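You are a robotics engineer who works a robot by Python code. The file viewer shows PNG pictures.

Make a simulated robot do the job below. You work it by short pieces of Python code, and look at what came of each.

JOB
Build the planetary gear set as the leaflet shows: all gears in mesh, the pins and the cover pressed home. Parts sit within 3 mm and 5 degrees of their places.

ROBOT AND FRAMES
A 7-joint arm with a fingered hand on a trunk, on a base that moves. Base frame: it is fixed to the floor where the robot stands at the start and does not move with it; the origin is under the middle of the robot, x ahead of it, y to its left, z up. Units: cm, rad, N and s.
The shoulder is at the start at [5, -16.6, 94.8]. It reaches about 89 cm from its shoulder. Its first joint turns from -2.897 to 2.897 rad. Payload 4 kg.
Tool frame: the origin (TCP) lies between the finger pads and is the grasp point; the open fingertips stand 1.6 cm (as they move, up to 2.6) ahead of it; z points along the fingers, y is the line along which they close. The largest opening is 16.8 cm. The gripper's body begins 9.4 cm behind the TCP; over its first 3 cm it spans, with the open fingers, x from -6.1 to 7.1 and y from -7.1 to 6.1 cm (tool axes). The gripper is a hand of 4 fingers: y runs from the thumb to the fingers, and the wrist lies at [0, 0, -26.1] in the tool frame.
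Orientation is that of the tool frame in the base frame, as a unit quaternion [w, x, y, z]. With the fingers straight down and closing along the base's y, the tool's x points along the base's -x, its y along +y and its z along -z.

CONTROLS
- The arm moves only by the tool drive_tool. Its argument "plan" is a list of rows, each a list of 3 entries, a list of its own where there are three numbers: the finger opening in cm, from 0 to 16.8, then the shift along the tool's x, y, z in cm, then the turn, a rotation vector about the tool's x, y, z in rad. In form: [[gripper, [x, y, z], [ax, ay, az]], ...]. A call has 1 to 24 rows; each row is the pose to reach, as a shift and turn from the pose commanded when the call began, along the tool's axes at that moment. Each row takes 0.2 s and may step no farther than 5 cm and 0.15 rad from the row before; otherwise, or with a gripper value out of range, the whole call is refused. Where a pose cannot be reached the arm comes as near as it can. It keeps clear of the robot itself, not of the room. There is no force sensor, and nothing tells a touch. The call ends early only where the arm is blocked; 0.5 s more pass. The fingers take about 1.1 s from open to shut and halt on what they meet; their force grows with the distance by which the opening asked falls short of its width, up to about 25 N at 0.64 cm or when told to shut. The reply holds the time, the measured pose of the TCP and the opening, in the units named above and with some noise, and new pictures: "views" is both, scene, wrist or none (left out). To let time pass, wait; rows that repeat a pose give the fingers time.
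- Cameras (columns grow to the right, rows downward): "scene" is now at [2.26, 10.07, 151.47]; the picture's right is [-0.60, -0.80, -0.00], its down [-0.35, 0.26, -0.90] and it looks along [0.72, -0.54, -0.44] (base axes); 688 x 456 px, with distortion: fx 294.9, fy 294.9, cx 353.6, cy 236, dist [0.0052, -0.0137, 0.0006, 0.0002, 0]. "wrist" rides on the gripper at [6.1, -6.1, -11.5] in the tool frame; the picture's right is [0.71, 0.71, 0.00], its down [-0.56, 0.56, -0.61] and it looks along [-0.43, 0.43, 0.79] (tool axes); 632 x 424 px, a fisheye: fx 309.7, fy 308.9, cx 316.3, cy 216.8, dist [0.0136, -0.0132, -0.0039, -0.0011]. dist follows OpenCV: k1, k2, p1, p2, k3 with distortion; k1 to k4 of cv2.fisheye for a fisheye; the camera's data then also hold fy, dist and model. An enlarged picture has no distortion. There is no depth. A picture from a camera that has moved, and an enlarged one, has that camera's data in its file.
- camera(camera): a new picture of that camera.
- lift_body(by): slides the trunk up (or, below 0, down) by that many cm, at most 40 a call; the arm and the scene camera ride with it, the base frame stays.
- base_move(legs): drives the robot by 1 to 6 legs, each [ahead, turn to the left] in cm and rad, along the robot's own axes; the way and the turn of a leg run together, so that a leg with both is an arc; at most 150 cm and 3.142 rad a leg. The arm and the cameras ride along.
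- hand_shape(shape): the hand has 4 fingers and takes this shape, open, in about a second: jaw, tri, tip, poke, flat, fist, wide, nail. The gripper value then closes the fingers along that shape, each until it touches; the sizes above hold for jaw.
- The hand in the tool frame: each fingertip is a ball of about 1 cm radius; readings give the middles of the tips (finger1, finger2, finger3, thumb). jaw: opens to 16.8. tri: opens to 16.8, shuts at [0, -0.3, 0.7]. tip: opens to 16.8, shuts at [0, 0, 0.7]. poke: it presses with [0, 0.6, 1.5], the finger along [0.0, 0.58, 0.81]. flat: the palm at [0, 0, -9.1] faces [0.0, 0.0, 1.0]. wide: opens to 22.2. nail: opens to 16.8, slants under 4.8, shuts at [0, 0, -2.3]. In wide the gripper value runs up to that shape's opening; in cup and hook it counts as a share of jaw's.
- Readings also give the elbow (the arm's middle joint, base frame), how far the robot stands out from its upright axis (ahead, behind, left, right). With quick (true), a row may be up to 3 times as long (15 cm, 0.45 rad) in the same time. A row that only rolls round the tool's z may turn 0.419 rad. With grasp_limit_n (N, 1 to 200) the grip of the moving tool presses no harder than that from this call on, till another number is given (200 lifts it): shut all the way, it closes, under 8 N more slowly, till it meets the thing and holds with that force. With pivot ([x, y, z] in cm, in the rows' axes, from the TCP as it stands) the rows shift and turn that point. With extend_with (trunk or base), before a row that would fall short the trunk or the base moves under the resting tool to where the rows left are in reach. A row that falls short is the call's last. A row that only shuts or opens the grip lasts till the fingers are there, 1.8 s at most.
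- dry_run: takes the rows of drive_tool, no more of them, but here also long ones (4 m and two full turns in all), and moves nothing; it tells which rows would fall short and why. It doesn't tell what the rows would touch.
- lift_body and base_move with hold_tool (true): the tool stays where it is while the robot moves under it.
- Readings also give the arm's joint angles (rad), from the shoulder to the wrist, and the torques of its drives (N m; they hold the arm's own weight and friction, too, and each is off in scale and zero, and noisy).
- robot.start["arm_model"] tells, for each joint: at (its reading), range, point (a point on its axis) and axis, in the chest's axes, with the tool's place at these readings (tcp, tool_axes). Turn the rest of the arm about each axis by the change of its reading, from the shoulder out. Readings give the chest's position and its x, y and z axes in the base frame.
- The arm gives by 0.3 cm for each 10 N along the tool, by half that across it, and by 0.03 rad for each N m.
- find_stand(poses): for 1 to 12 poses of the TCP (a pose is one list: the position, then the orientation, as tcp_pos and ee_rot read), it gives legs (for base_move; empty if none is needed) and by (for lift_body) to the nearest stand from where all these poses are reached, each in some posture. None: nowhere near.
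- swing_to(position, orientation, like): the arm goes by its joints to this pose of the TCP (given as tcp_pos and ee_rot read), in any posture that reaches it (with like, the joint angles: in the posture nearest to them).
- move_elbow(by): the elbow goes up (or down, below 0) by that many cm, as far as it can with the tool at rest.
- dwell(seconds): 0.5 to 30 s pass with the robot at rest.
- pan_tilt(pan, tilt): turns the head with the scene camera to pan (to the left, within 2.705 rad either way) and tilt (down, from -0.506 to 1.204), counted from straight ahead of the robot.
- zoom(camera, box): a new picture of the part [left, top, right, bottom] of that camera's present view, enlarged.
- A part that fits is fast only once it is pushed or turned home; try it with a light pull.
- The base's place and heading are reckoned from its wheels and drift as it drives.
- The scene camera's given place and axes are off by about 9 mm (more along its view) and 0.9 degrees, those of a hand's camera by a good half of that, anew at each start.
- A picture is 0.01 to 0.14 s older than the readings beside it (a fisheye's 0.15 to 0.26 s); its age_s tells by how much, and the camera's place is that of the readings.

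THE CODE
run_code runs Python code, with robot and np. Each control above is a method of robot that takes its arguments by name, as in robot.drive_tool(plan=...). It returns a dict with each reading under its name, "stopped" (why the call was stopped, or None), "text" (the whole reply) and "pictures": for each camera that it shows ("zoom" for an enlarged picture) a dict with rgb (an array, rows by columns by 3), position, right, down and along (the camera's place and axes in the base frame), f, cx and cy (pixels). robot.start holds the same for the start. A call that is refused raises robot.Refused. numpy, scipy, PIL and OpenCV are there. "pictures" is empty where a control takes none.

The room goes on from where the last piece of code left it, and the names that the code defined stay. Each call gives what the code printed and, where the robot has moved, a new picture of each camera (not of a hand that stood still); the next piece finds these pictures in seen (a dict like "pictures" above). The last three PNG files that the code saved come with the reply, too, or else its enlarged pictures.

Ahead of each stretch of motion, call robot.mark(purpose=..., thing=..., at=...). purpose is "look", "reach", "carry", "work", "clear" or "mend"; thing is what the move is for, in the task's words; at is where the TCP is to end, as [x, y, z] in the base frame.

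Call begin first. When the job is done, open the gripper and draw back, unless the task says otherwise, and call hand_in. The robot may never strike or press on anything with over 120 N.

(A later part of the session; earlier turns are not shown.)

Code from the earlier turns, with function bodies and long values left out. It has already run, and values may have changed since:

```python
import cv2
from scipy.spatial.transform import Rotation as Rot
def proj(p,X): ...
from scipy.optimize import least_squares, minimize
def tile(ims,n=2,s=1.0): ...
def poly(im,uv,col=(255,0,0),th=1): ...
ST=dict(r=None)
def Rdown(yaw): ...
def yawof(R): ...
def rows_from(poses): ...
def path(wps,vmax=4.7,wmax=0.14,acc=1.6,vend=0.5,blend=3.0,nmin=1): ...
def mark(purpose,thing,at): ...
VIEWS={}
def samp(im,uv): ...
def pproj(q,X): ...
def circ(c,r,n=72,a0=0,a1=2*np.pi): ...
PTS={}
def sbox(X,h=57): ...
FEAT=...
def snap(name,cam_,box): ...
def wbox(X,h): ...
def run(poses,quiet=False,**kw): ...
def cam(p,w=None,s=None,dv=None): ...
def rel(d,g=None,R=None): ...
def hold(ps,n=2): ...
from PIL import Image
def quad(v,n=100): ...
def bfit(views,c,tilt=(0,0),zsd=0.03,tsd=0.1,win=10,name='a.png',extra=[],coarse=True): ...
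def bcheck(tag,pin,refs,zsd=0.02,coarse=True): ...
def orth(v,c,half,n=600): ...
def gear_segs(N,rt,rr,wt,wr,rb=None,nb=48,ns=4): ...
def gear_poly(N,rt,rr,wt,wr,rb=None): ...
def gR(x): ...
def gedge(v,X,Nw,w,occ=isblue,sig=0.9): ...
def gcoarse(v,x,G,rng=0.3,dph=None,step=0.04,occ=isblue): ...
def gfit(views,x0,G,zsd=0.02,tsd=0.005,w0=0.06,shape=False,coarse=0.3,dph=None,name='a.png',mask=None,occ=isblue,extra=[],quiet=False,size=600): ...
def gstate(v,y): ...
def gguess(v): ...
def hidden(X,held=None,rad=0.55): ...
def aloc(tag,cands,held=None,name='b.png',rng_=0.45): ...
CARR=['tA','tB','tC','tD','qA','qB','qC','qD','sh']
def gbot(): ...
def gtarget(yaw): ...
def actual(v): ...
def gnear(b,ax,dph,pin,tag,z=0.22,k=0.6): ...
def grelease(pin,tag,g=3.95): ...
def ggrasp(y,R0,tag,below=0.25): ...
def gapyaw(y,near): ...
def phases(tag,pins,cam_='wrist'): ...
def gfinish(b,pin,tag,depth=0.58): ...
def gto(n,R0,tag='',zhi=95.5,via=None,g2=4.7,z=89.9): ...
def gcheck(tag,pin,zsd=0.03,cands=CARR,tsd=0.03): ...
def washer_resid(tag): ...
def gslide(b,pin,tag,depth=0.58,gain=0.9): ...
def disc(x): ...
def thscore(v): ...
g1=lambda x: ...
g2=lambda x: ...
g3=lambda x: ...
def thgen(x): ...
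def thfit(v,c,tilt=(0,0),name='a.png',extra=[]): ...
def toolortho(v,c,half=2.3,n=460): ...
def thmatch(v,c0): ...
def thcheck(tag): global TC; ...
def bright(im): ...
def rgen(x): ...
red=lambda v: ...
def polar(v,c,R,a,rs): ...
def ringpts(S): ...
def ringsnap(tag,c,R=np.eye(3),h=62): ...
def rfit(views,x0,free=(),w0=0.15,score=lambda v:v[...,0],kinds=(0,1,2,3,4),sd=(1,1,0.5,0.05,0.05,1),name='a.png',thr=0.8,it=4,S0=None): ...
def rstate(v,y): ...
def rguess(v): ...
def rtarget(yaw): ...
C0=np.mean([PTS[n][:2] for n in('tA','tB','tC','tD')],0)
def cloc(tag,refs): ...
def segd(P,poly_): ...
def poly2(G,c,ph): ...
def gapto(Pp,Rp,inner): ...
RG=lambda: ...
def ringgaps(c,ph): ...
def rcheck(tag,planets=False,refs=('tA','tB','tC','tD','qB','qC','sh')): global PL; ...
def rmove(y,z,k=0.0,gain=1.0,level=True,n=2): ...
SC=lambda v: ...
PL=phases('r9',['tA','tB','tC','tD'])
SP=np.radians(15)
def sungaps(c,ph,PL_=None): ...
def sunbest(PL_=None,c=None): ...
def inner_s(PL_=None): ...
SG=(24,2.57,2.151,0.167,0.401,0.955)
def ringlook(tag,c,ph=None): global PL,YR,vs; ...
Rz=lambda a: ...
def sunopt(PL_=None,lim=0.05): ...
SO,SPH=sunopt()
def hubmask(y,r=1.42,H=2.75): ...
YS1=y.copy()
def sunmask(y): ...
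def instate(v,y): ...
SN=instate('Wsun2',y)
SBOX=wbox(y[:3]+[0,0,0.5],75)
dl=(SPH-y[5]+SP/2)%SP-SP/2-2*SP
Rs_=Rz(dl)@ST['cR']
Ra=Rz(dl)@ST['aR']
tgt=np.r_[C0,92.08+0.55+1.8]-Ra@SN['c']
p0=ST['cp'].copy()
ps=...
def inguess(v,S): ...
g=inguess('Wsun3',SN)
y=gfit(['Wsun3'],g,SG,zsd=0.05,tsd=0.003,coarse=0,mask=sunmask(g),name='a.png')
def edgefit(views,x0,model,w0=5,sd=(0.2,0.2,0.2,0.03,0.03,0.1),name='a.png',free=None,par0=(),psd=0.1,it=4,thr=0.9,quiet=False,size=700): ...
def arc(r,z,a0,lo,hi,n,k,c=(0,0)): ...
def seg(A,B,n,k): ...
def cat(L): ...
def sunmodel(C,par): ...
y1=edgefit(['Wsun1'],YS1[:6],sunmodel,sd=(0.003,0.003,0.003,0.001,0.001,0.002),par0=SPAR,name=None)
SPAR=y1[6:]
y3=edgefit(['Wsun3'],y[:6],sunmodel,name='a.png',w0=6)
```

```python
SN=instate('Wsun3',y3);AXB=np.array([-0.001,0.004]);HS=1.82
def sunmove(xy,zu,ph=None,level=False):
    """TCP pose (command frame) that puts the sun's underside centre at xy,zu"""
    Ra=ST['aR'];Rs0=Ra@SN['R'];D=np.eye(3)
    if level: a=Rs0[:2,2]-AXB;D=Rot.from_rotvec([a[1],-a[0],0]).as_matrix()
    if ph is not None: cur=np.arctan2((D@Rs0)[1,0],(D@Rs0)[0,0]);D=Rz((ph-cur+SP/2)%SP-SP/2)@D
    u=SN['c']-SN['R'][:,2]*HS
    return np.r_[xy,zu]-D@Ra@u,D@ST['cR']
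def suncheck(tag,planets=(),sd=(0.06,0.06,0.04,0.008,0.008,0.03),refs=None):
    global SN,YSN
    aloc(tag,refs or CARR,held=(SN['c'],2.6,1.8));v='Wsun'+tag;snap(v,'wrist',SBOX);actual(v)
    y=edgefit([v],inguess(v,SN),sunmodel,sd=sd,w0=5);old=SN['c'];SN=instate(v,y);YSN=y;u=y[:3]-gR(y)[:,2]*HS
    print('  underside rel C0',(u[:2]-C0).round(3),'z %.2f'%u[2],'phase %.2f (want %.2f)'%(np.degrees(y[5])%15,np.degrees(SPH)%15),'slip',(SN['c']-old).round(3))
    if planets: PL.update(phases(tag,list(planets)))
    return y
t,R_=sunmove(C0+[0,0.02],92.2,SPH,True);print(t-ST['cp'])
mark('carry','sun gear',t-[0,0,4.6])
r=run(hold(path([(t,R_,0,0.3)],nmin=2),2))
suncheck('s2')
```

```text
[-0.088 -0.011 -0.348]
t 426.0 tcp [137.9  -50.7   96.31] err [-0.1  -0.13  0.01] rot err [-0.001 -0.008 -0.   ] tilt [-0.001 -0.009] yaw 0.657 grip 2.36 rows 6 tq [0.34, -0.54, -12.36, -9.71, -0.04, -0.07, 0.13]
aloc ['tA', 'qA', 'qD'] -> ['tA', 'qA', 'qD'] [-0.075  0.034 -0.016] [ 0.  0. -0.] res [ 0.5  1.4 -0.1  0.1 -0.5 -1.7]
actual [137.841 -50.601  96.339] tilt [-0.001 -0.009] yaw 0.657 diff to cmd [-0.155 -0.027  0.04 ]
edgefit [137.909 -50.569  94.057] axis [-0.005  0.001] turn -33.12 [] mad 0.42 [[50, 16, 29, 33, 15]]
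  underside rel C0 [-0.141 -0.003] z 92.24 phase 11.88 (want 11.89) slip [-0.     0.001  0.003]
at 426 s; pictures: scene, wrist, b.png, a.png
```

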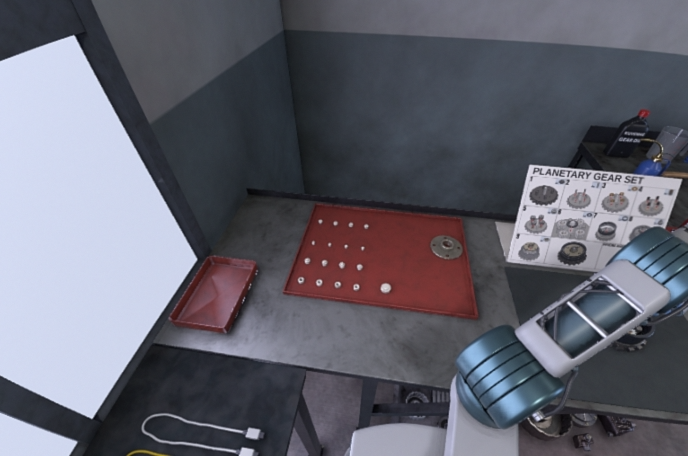

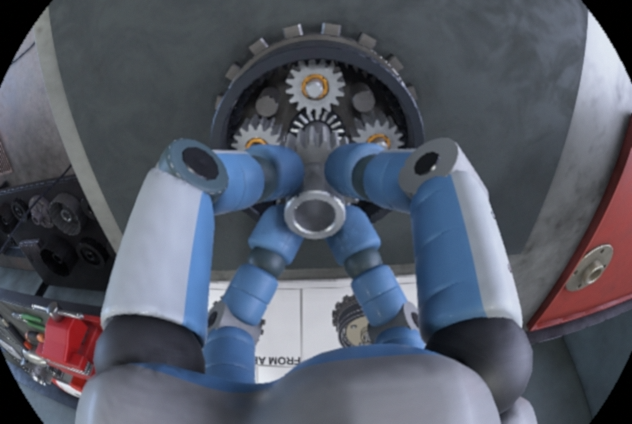

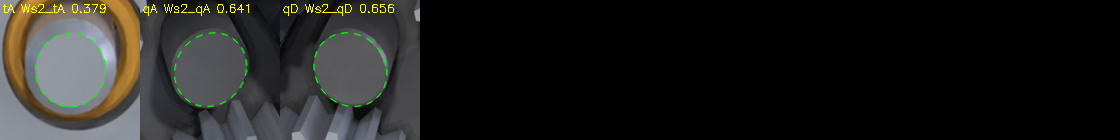

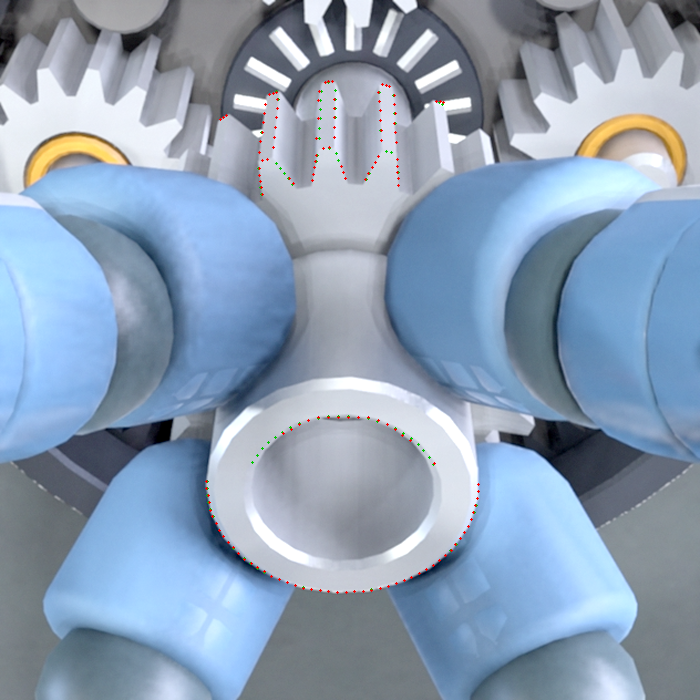

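```python
p0=ST['cp'].copy()
ps=[(p0+d_,ST['cR'],0) for d_ in ([0.08,0.015,0],[0.11,0.02,-0.05],[0.11,0.02,-0.2],[0.11,0.02,-0.4],[0.11,0.02,-0.62])]
r=run(hold(ps,2))
suncheck('s3');
```

```text
t 427.9 tcp [137.97 -50.77  95.8 ] err [ 0.02 -0.19  0.08] rot err [-0.001 -0.008 -0.   ] tilt [-0.001 -0.009] yaw 0.657 grip 2.36 rows 7 tq [0.69, -0.7, -12.34, -10.06, 0.15, -0.41, 0.14]
aloc ['tA', 'qA', 'qD'] -> ['tA', 'qA', 'qD'] [-0.096  0.109 -0.01 ] [ 0.  0. -0.] res [ 0.2  1.2  0.1 -0.2 -0.5 -1.1]
actual [137.909 -50.575  95.707] tilt [-0.    -0.009] yaw 0.656 diff to cmd [-0.042  0.007 -0.011]
edgefit [137.99  -50.526  93.443] axis [-0.013  0.003] turn -33.33 [] mad 0.42 [[50, 16, 30, 34, 12]]
  underside rel C0 [-0.045  0.036] z 91.62 phase 11.67 (want 11.89) slip [ 0.019 -0.006 -0.017]
at 428 s; pictures: scene, wrist, b.png, a.png
```

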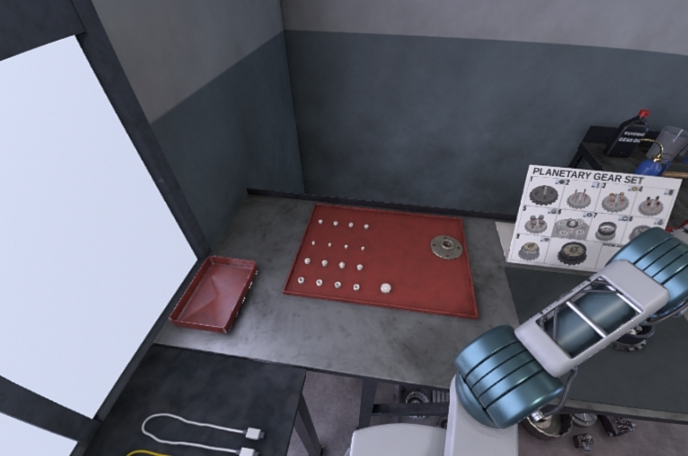

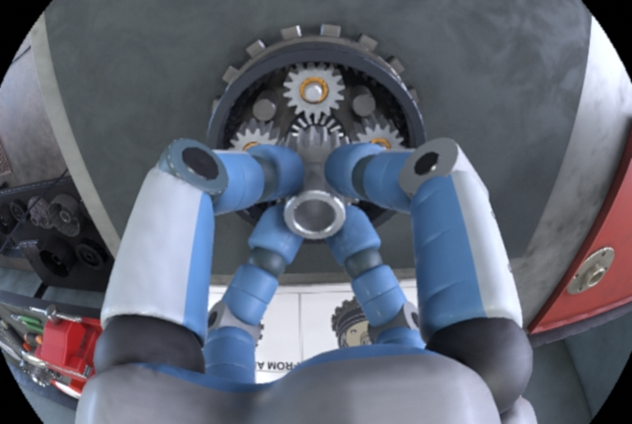

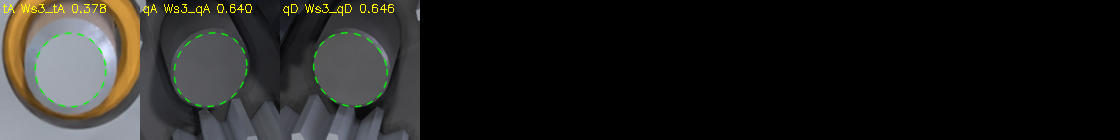

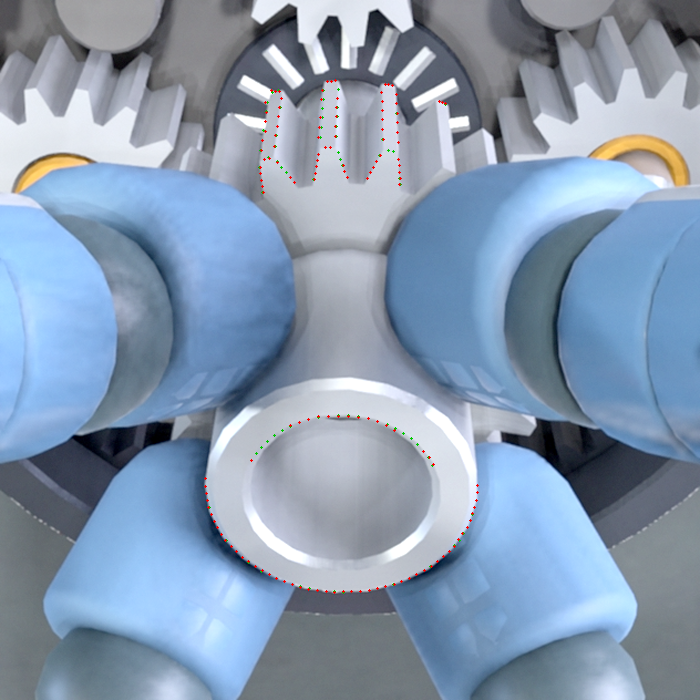

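```python
p0=ST['cp'].copy()
ps=path([(p0+[0.07,0,-0.4],Rz(0.004)@ST['cR'],0,0.4),(p0+[0.07,0,-1.98],None,0,0.6)],vend=0.25)
r=run(hold(ps,2))
y=suncheck('s4',planets=['tA']);u=y[:3]-gR(y)[:,2]*HS
print(sungaps(u[:2],y[5]).round(3))
p=snap('mesh4','wrist',wbox(np.r_[C0+(PTS['tA'][:2]-C0)*0.6,89.44],36));Image.fromarray(bright(p['rgb'])).save('c.png')
```

```text
t 429.7 tcp [138.12 -50.7   93.78] err [ 0.14 -0.13  0.05] rot err [-0.003 -0.001  0.004] tilt [-0.009 -0.011] yaw 0.666 grip 2.36 rows 6 tq [0.25, -0.73, -12.49, -9.7, 0.07, 0.04, 0.15]
aloc ['tA', 'qA', 'qD'] -> ['tA', 'qA', 'qD'] [-0.009  0.006 -0.043] [ 0. -0. -0.] res [-0.1  0.8  0.  -0.2  0.  -0.6]
actual [138.063 -50.583  93.722] tilt [-0.009 -0.01 ] yaw 0.665 diff to cmd [ 0.084 -0.008 -0.006]
edgefit [138.105 -50.546  91.449] axis [0.005 0.007] turn -32.66 [] mad 0.43 [[50, 19, 32, 28, 15]]
  underside rel C0 [0.036 0.009] z 89.63 phase 12.34 (want 11.89) slip [-0.02  -0.003  0.008]
tA rel seat [ 0.06 -0.03  0.02] phase error -6.32
[-0.058 -0.047 -0.052 -0.057]
at 430 s; pictures: scene, wrist, b.png, a.png, c.png
```

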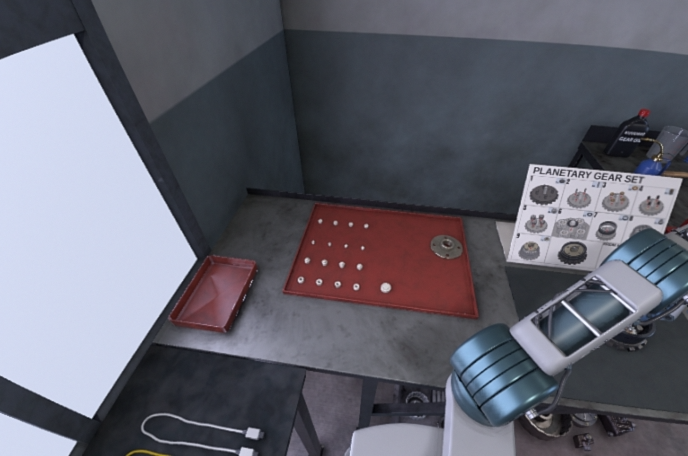

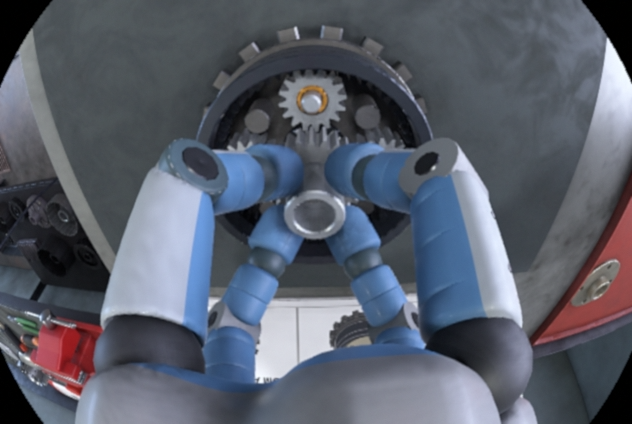

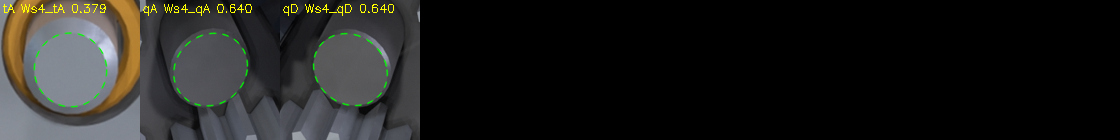

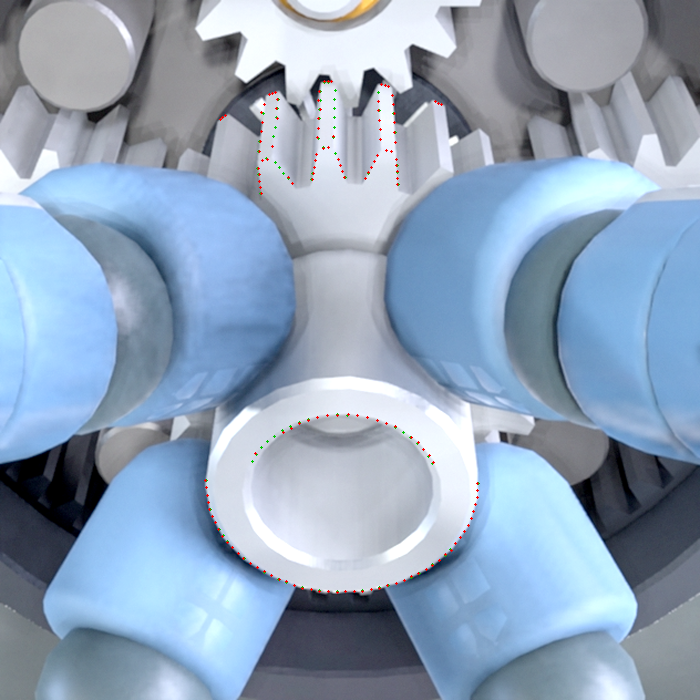

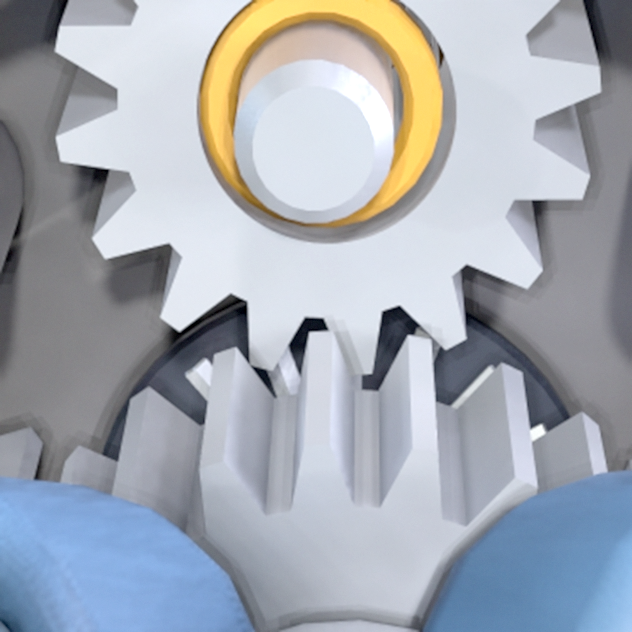

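```python
p0=ST['cp'].copy();R_=Rz(-0.009)@ST['cR']
ps=[(p0+[-0.05,0.04,-dz],R_,0) for dz in (0.03,0.1,0.2,0.3,0.4,0.47)]
r=run(hold(ps,2))
y=suncheck('s5',planets=['tA']);u=y[:3]-gR(y)[:,2]*HS
print(sungaps(u[:2],y[5]).round(3))
p=snap('mesh5','wrist',wbox(np.r_[C0+(PTS['tA'][:2]-C0)*0.6,89.44],36));Image.fromarray(bright(p['rgb'])).save('c.png')
```

```text
t 431.8 tcp [137.94 -50.7   93.3 ] err [-0.07 -0.16  0.05] rot err [0.001 0.    0.003] tilt [-0.01  -0.008] yaw 0.656 grip 2.36 rows 8 tq [0.26, -0.84, -12.4, -9.78, -0.07, -0.23, 0.16]
aloc ['tA', 'qA', 'qD'] -> ['tA', 'qA', 'qD'] [ 0.044 -0.005  0.048] [ 0. -0.  0.] res [-0.5  1.4  0.5 -1.2  0.  -0.1]
actual [138.006 -50.604  93.304] tilt [-0.01  -0.008] yaw 0.656 diff to cmd [-0.007 -0.062  0.052]
edgefit [138.054 -50.554  91.034] axis [0.003 0.001] turn -33.05 [] mad 0.42 [[50, 16, 28, 30, 11]]
  underside rel C0 [-0.012  0.013] z 89.21 phase 11.95 (want 11.89) slip [ 0.01  -0.004 -0.002]
tA rel seat [ 0.07 -0.02  0.03] phase error -6.32
[-0.016 -0.047 -0.015 -0.067]
at 432 s; pictures: scene, wrist, b.png, a.png, c.png
```

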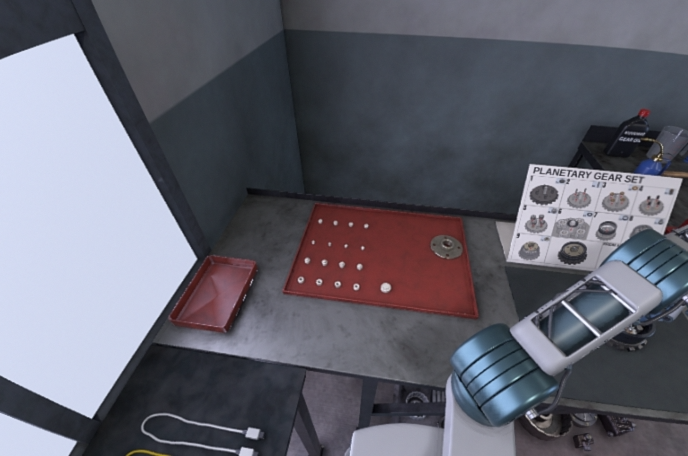

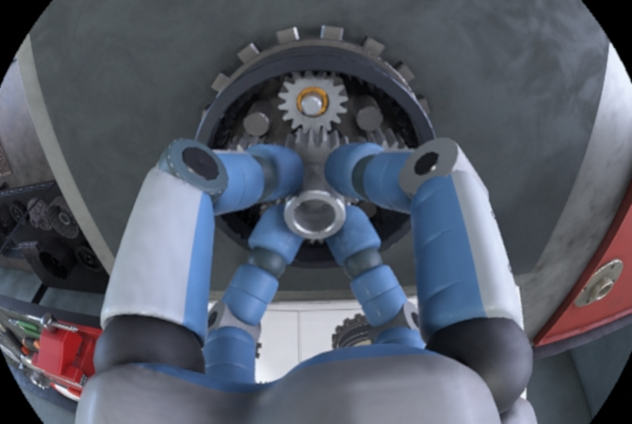

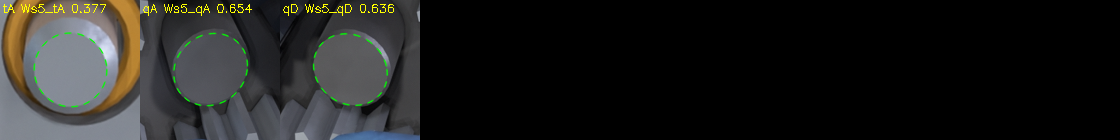

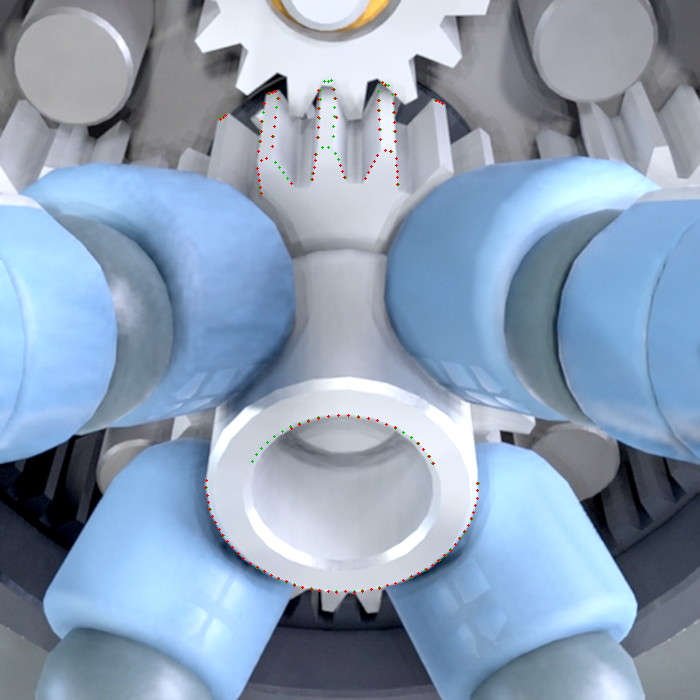

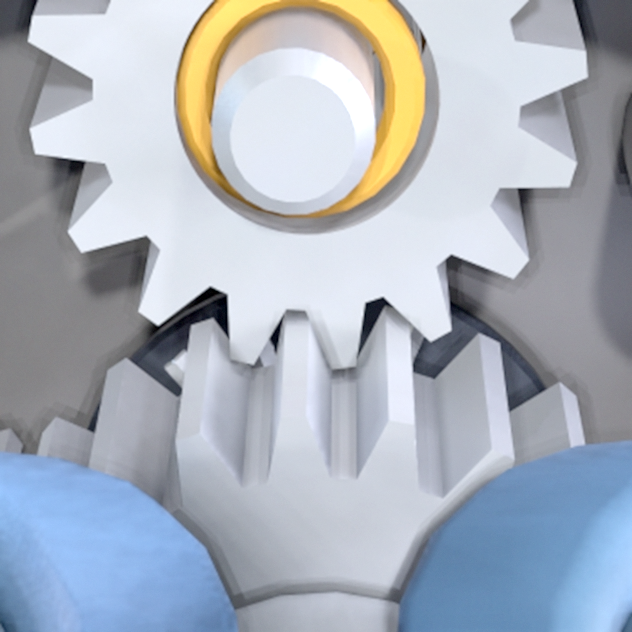

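```python
p0=ST['cp'].copy();mark('carry','sun gear',p0+[0,0.01,-1.66])
r=run(hold(path([(p0+[0,0.01,-1.66],None,0,0.4)],vend=0.15),2))
y=suncheck('s6',planets=['tA']);u=y[:3]-gR(y)[:,2]*HS
p=snap('mesh6','wrist',wbox(np.r_[C0+(PTS['tA'][:2]-C0)*0.6,89.44],36));Image.fromarray(bright(p['rgb'])).save('c.png')
```

```text
!! stopped in row 7: the arm was blocked; the commanded pose is now the measured one clock: 433.8
tcp_pos: [138.08, -50.55, 92.33]
ee_rot: [0.004, 0.947, 0.321, -0.007]
grip_width: 2.44
shape: jaw
fingertips: [[1.75, 0.05, 0.44], [0.0, 1.65, 0.55], [-1.67, 0.0, 0.42], [0.02, -1.65, 0.35]]
joint angles: [0.126, 0.862, 0.922, 0.949, -0.014, 1.255, -1.721]
joint torques: [1.09, -0.63, -11.24, -9.45, -0.06, -0.79, 0.18]
elbow: [163.14, -36.92, 123.6]
joints allow a turn about the tool's z of: [4.712, -1.222]
trunk travel left (down, up): [-59.0, 0.0]
robot x, y, heading: [187.92, -3.82, -1.661]
stands out: [57.1, 26.4, 26.7, 51.1]
chest position: [187.86, -3.76, 110.43]
chest axes: [[-0.0915, -0.9958, 0.0001], [0.9958, -0.0915, -0.0002], [0.0002, 0.0001, 1.0]]
head pan, tilt: [0.15, 0.798]
stopped in row 7: the arm was blocked; the commanded pose is now the measured one
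Traceback (most recent call last):
  File "code249", line 3, in <module>
    r=run(hold(path([(p0+[0,0.01,-1.66],None,0,0.4)],vend=0.15),2))
  File "code39", line 79, in run
    print('!!',r['stopped'],r['text']);setst(r);raise RuntimeError('stopped')
                                                ^^^^^^^^^^^^^^^^^^^^^^^^^^^^^
RuntimeError: stopped
at 434 s; pictures: scene, wrist
```

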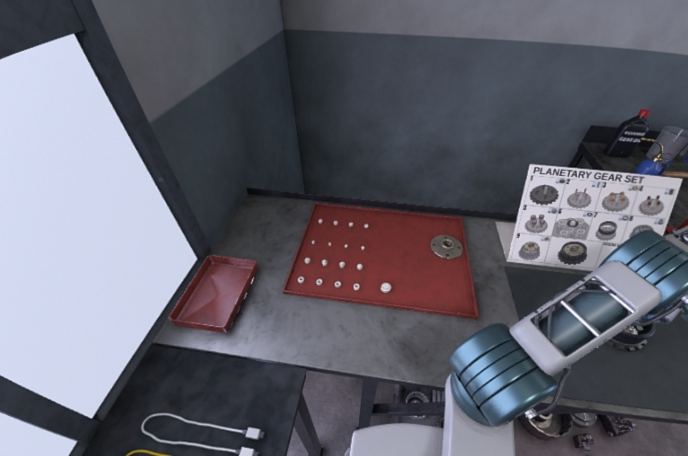

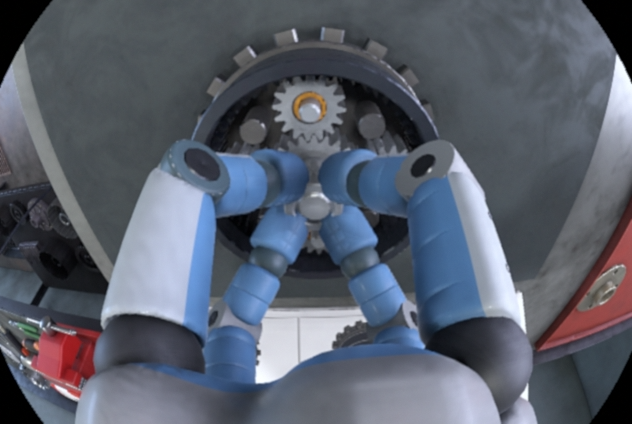

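```python
aloc('s6',['tA','qA','qD'])
p=snap('Wsuns6','wrist',SBOX);actual('Wsuns6')
PL.update(phases('s6',['tA']))
p2=snap('mesh6','wrist',wbox(np.r_[C0+(PTS['tA'][:2]-C0)*0.6,89.44],36))
p3=snap('Ss6','scene',sbox(np.r_[C0,90],45))
Image.fromarray(tile([bright(p['rgb']),bright(p2['rgb'])],2)).save('c.png');Image.fromarray(bright(p3['rgb'])).save('a.png')
```

```text
aloc ['tA', 'qA', 'qD'] -> ['tA', 'qA', 'qD'] [-0.035 -0.036  0.05 ] [0. 0. 0.] res [ 2.2  1.4 -0.6 -1.6 -1.1  0.2]
actual [138.041 -50.535  92.388] tilt [-0.012 -0.012] yaw 0.654 diff to cmd [-0.039  0.015  0.058]
tA rel seat [-0.06  0.05  0.01] phase error 5.48
at 434 s; pictures: b.png, c.png, a.png
```

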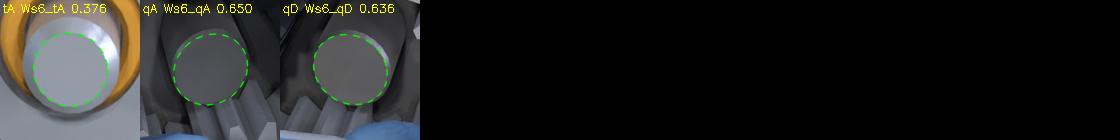

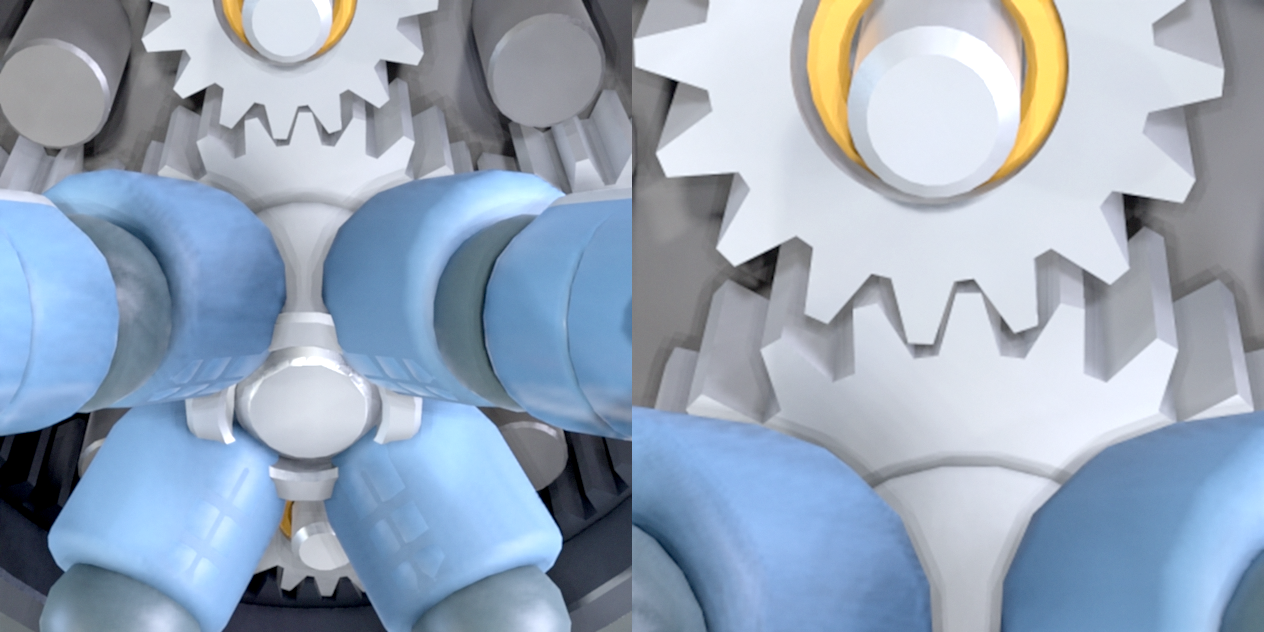

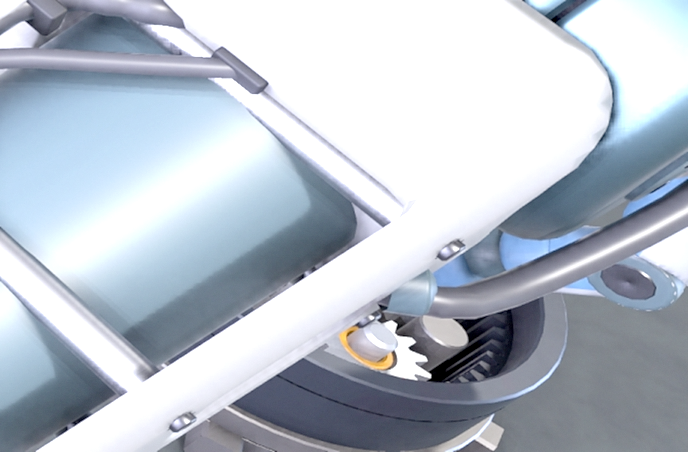

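```python
p0=ST['cp'].copy();mark('clear','sun gear',p0+[0,0,3.0])
r=run([rel([0,0,0],5.0)],quiet=True);print(ST['tips'],r['grip_width'])
r=run(hold(path([(p0+[0,0,3.0],None,7.0,1.5)]),1));print(ST['tips'])
aloc('s7',['tA','tB','tD','qA','qD','qB','qC','tC'])
p=snap('all7','wrist',wbox(np.r_[C0,89.4],100));actual('all7');Image.fromarray(bright(p['rgb'])).save('c.png')
PL=phases('s7',['tA','tB','tD'])
v='Wsuns7';snap(v,'wrist',wbox(np.r_[C0,90],65));g=np.r_[C0,89.43,0,0,0]
y=gfit([v],g,SG,zsd=0.15,tsd=0.005,coarse=0.1,mask=hubmask(g),name='a.png')
```

```text
[[ 3.5  -0.01  0.56]
 [-0.04  3.42  0.62]
 [-3.4   0.03  0.62]
 [-0.07 -3.43  0.74]] 5.03
t 436.5 tcp [137.97 -50.56  95.43] err [-0.07 -0.03  0.04] rot err [0.003 0.005 0.004] tilt [-0.016 -0.01 ] yaw 0.658 grip 6.81 rows 4 tq [0.19, -0.34, -11.33, -8.58, -0.09, -0.07, 0.21]
[[ 4.36 -0.02  0.68]
 [-0.07  4.37  0.66]
 [-4.41  0.02  0.66]
 [-0.02 -4.48  0.64]]
aloc ['tA', 'qA', 'qD', 'qB', 'qC', 'tC'] -> ['tA', 'qA', 'qD', 'qB', 'qC', 'tC'] [ 0.031 -0.01  -0.314] [ 0.    -0.    -0.001] res [ 2.6  0.6 -0.2  0.2 -0.3 -0.3 -0.3 -0.  -0.2 -0.7 -0.7  0.1]
actual [137.936 -50.501  95.049] tilt [-0.016 -0.01 ] yaw 0.656 diff to cmd [-0.105  0.034 -0.339]
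tA rel seat [-0.07  0.05  0.04] phase error 5.56
tB rel seat [-0.01  0.08 -0.  ] phase error 5.22
tD rel seat [-0.01 -0.06  0.03] phase error 7.56
gfit [138.012 -50.533  89.43 ] axis [ 0.002 -0.002] phase 7.84 [] mad 0.23 [175]
at 437 s; pictures: scene, wrist, b.png, c.png, a.png
```

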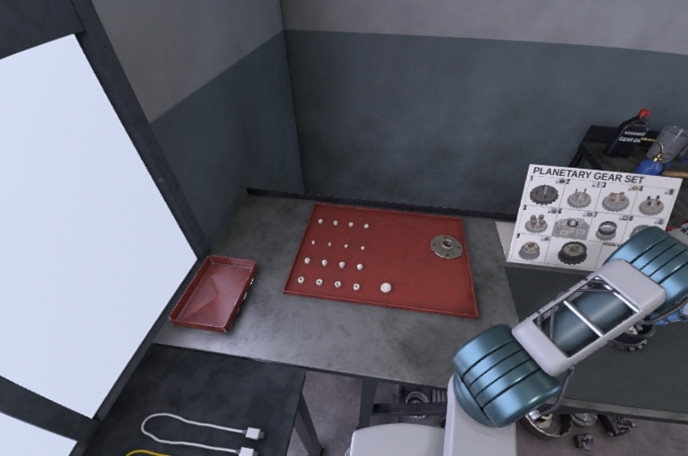

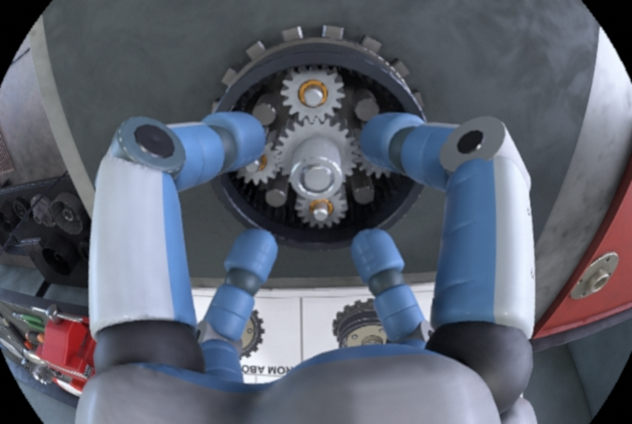

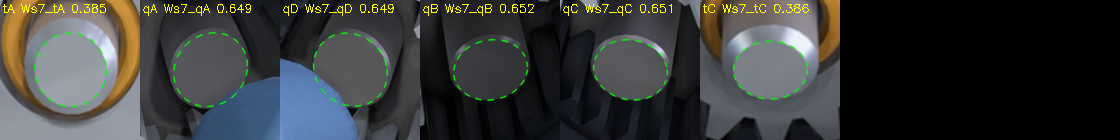

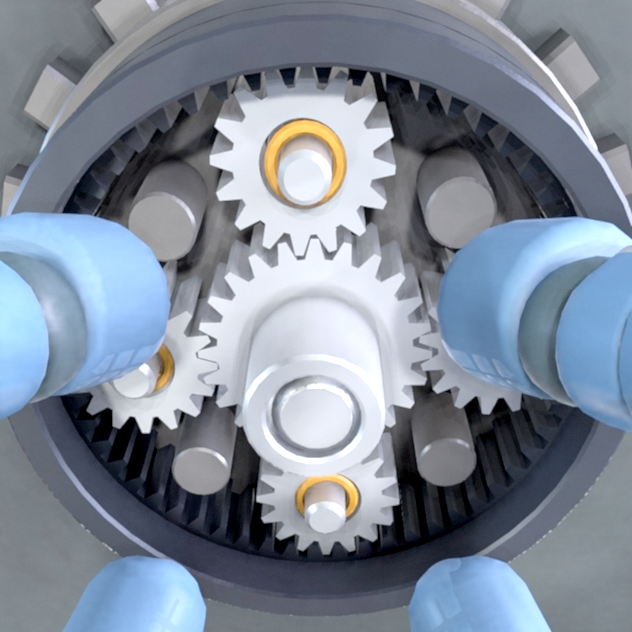

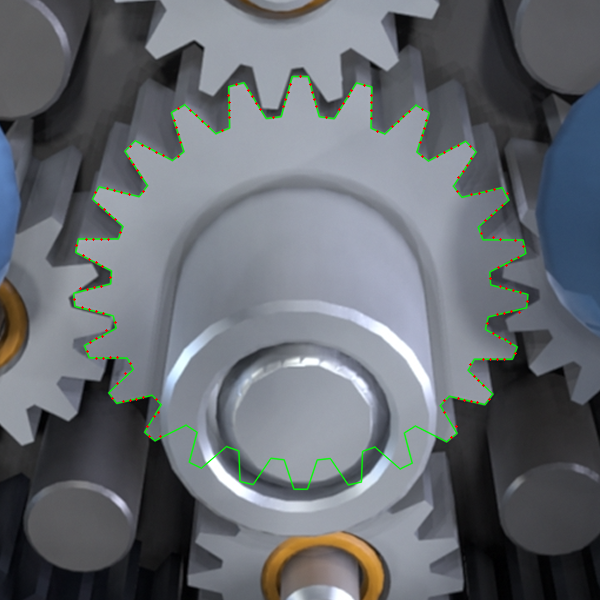

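```python
print(ST['p'],ST['r']['tcp_pos'])
rr_=robot.camera(camera='wrist');print({k:rr_[k] for k in rr_ if k in('tcp_pos','clock','ee_rot')},rr_['pictures']['wrist']['position'])
aloc('s8',['tA','qA','qD','qB','qC','tC','sh'])
p=snap('all8','wrist',wbox(np.r_[C0,89.4],100));q=cam(p);print(q['TP'],p['tp'],p['position'])
vs=ringsnap('s8',np.r_[C0,87.265])
YR=rfit(vs,np.r_[C0,87.255,0,0.01,0],kinds=(2,3),w0=0.2,score=SC,thr=0.7,sd=(1,1,0.3,0.01,0.01,1),name='c.png')
im=bright(p['rgb']).copy()
for n in ['tA','tB','tC','tD','qA','qB','qC','qD','sh']: poly(im,proj(q,circ(PTS[n],FEAT[n]['r'],40)),(0,255,0))
Image.fromarray(cv2.resize(im,(1000,1000))).save('a.png')
```

```text
[137.97 -50.56  95.43] [137.97, -50.56, 95.43]
{} [139.14 -41.74 106.68]
aloc ['tA', 'qA', 'qD', 'qB', 'qC', 'tC', 'sh'] -> ['tA', 'qA', 'qD', 'qB', 'qC', 'tC', 'sh'] [ 0.034  0.002 -0.295] [ 0.    -0.    -0.001] res [ 2.4  1.1  1.2 -0.3 -0.2  0.1 -0.5 -0.2 -0.2 -0.7 -0.8 -0.  -1.1 -0.2]
[137.94  -50.489  95.068] [137.905 -50.491  95.363] [139.14 -41.74 106.68]
rfit [138.069 -50.558  87.243] axis [0.005 0.007] tooth at 6.25 {} mad 0.44 [[0, 0, 18, 0], [0, 0, 7, 1], [0, 0, 0, 17], [0, 0, 0, 15], [0, 0, 0, 16], [0, 0, 8, 0]]
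at 437 s; pictures: b.png, c.png, a.png
```

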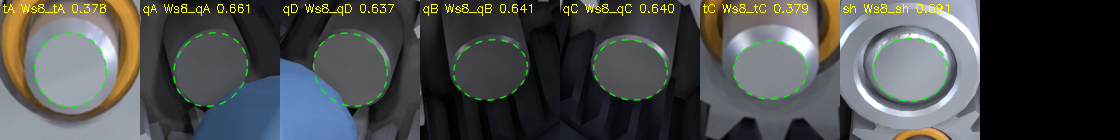

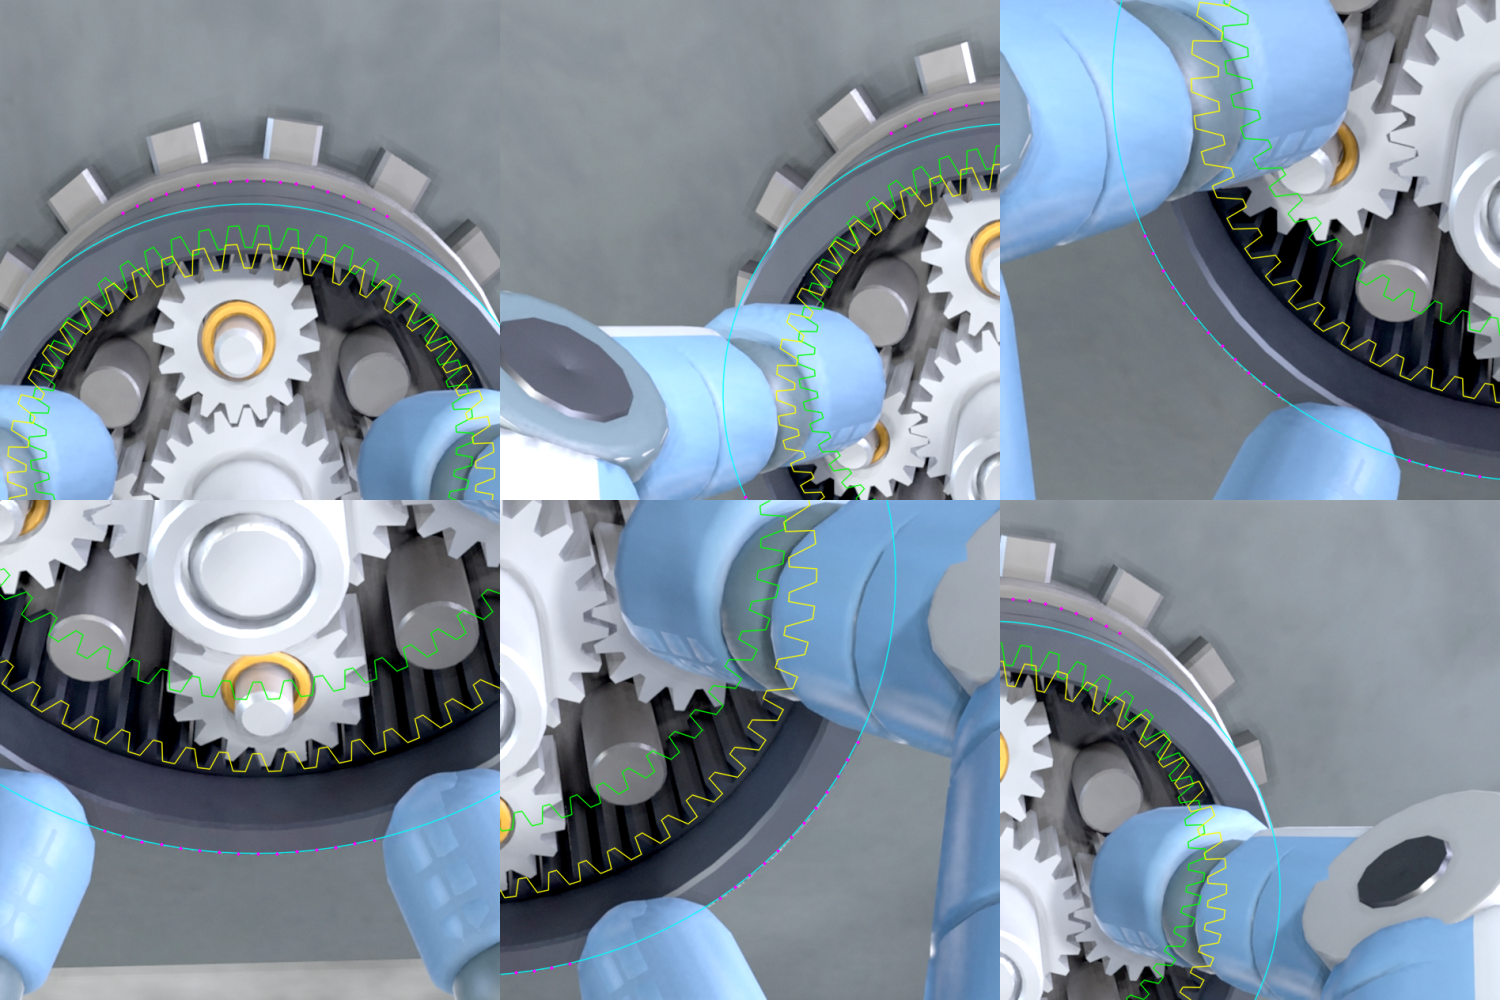

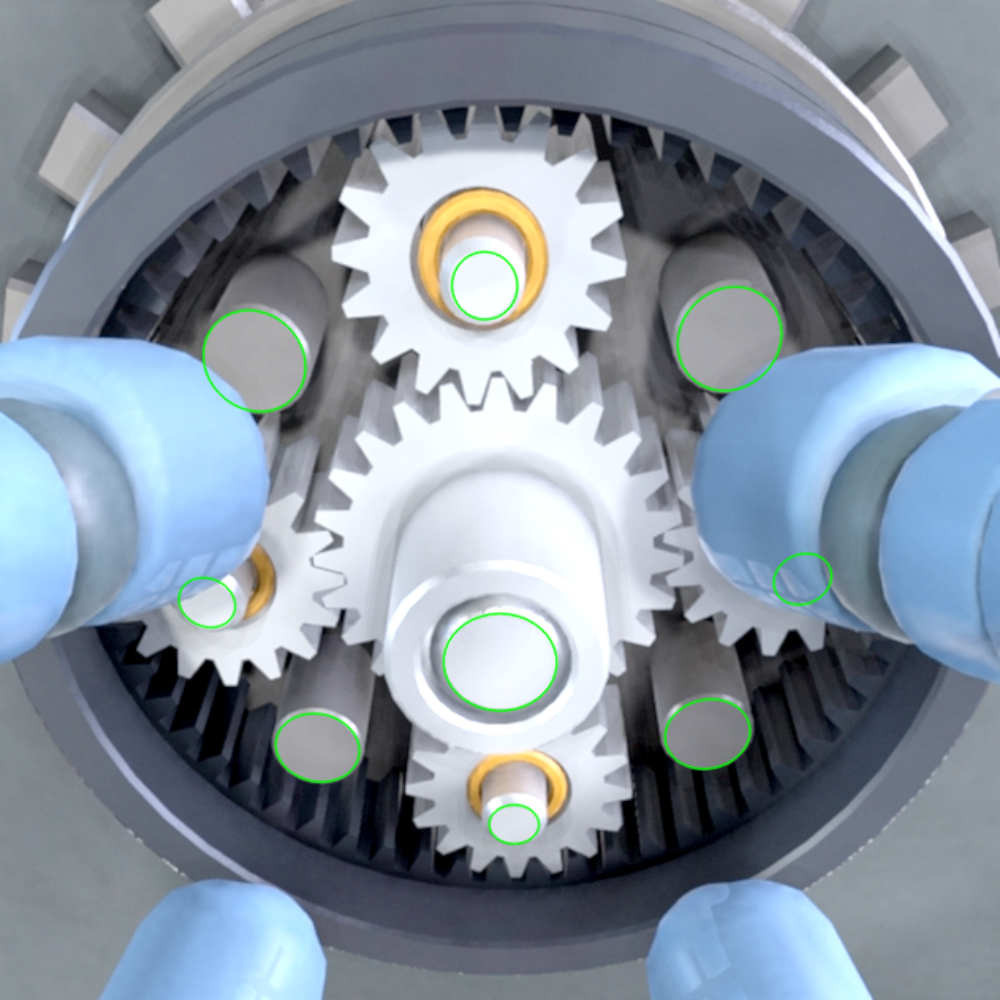

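```python
ST['cp'][2]=95.39
p=snap('Scov','scene',sbox(np.array([178.39,-75.35,86]),36))
CPAR=np.array([5.2,0.52,2.1,1.35,1.5,0.45])   # plate r, hole r, hub r, hub height, bore r, thickness
def covercurves(par):
    rp,rh,ru,H,rb,th=par;L=[circ([0,0,0],rp,90),circ([0,0,-th],rp,90),circ([0,0,H],ru,60),circ([0,0,0],ru,60),circ([0,0,H],rb,60)]
    return L+[circ([4*np.cos(a),4*np.sin(a),0],rh,30) for a in np.arange(4)*np.pi/2]
def showcover(views,y,par,name='a.png',size=800):
    ims=[]
    for v in views:
        q=cam(VIEWS[v]);im=VIEWS[v]['rgb'];s=size/im.shape[0];im=cv2.resize(im,None,fx=s,fy=s,interpolation=cv2.INTER_CUBIC)
        for c_ in covercurves(par): poly(im,(proj(q,y[:3]+c_@gR(y).T)+0.5)*s-0.5,(0,255,0))
        ims.append(im[:,(im.shape[1]-size)//2:][:,:size])
    Image.fromarray(tile(ims,len(ims))).save(name)
YC=np.array([178.39,-75.35,85.65,0,0,np.arctan2(-71.42+75.35,178.70-178.39)])
showcover(['Wcov1','Scov'],YC,CPAR)
```

```text
at 437 s; pictures: a.png
```

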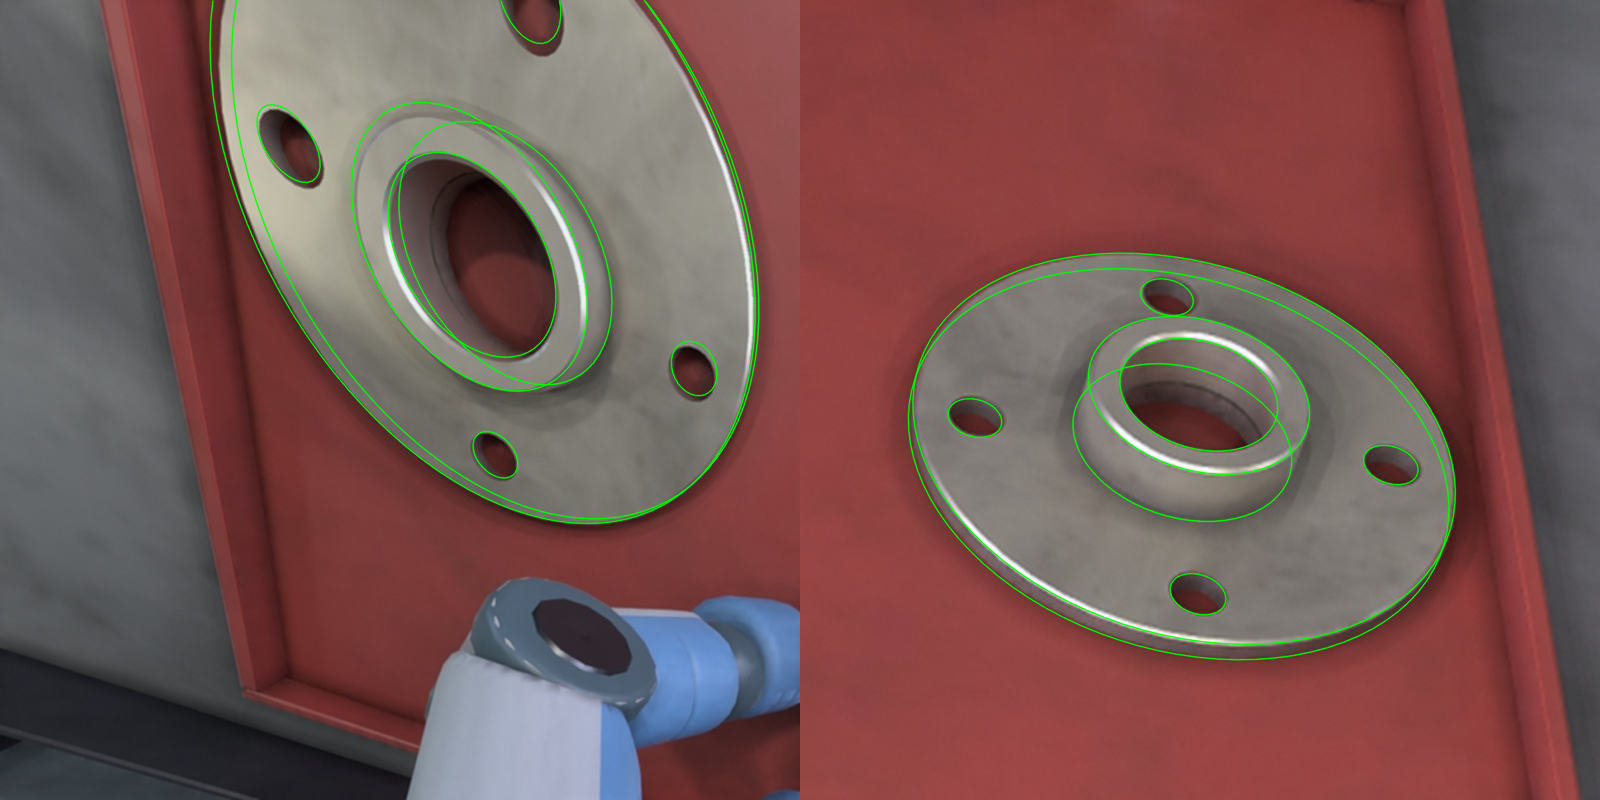

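```python
Rc=Rdown(0.70);tC_=np.r_[YC[:2],87.63];pre=tC_+[0,0,2.0]
mark('reach','cover',tC_);p0=ST['cp'].copy()
ps=path([(np.array([150,-54.5,96.0]),Rc,6.4),(np.array([170,-61.5,95.0]),Rc,6.4),(tC_+[0,0,4.8],Rc,6.4),(pre,Rc,6.4,2.0)],blend=6)
print(np.array([p_[0] for p_ in ps]).round(1))
r=run(hold(ps,3),grasp_limit_n=7)
p=snap('Wcov2','wrist',wbox(YC[:3]+[0,0,0.3],112));actual('Wcov2')
showcover(['Wcov2'],YC,CPAR,size=1000)
```

```text
[[139.4 -51.   95.5]
 [142.5 -52.   95.6]
 [146.8 -53.4  95.8]
 [151.2 -54.9  95.9]
 [155.6 -56.5  95.7]
 [160.  -58.   95.5]
 [164.4 -59.6  95.3]
 [168.4 -61.6  95. ]
 [171.7 -64.6  94.4]
 [174.2 -68.4  93.7]
 [176.5 -72.2  93. ]
 [178.  -74.8  92.4]
 [178.4 -75.4  90.9]
 [178.4 -75.4  89.6]]
t 440.0 tcp [178.47 -75.29  89.61] err [ 0.08  0.06 -0.02] rot err [-0.003  0.008  0.004] tilt [-0.008 -0.003] yaw 0.704 grip 6.42 rows 17 tq [0.23, -0.4, -11.85, -8.4, -0.1, -0.08, 0.14]
Traceback (most recent call last):
  File "code254", line 7, in <module>
    p=snap('Wcov2','wrist',wbox(YC[:3]+[0,0,0.3],112));actual('Wcov2')
  File "code39", line 26, in snap
    p['tp'],p['tR']=fusepose(p,ST['p'],ST['R']) if cam_=='wrist' else (ST['p'].copy(),ST['R'].copy());p['fused']=True
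                    ~~~~~~~~^^^^^^^^^^^^^^^^^^^
  File "code39", line 3, in fusepose
    u_,_,vt=np.linalg.svd(Rc(p_)@RM0.T);Rg=u_@vt;tg=p_['position']-Rg@CAMP
                          ~~^^^^
TypeError: 'numpy.ndarray' object is not callable
at 440 s; pictures: scene, wrist, 1468_zoom.png
```

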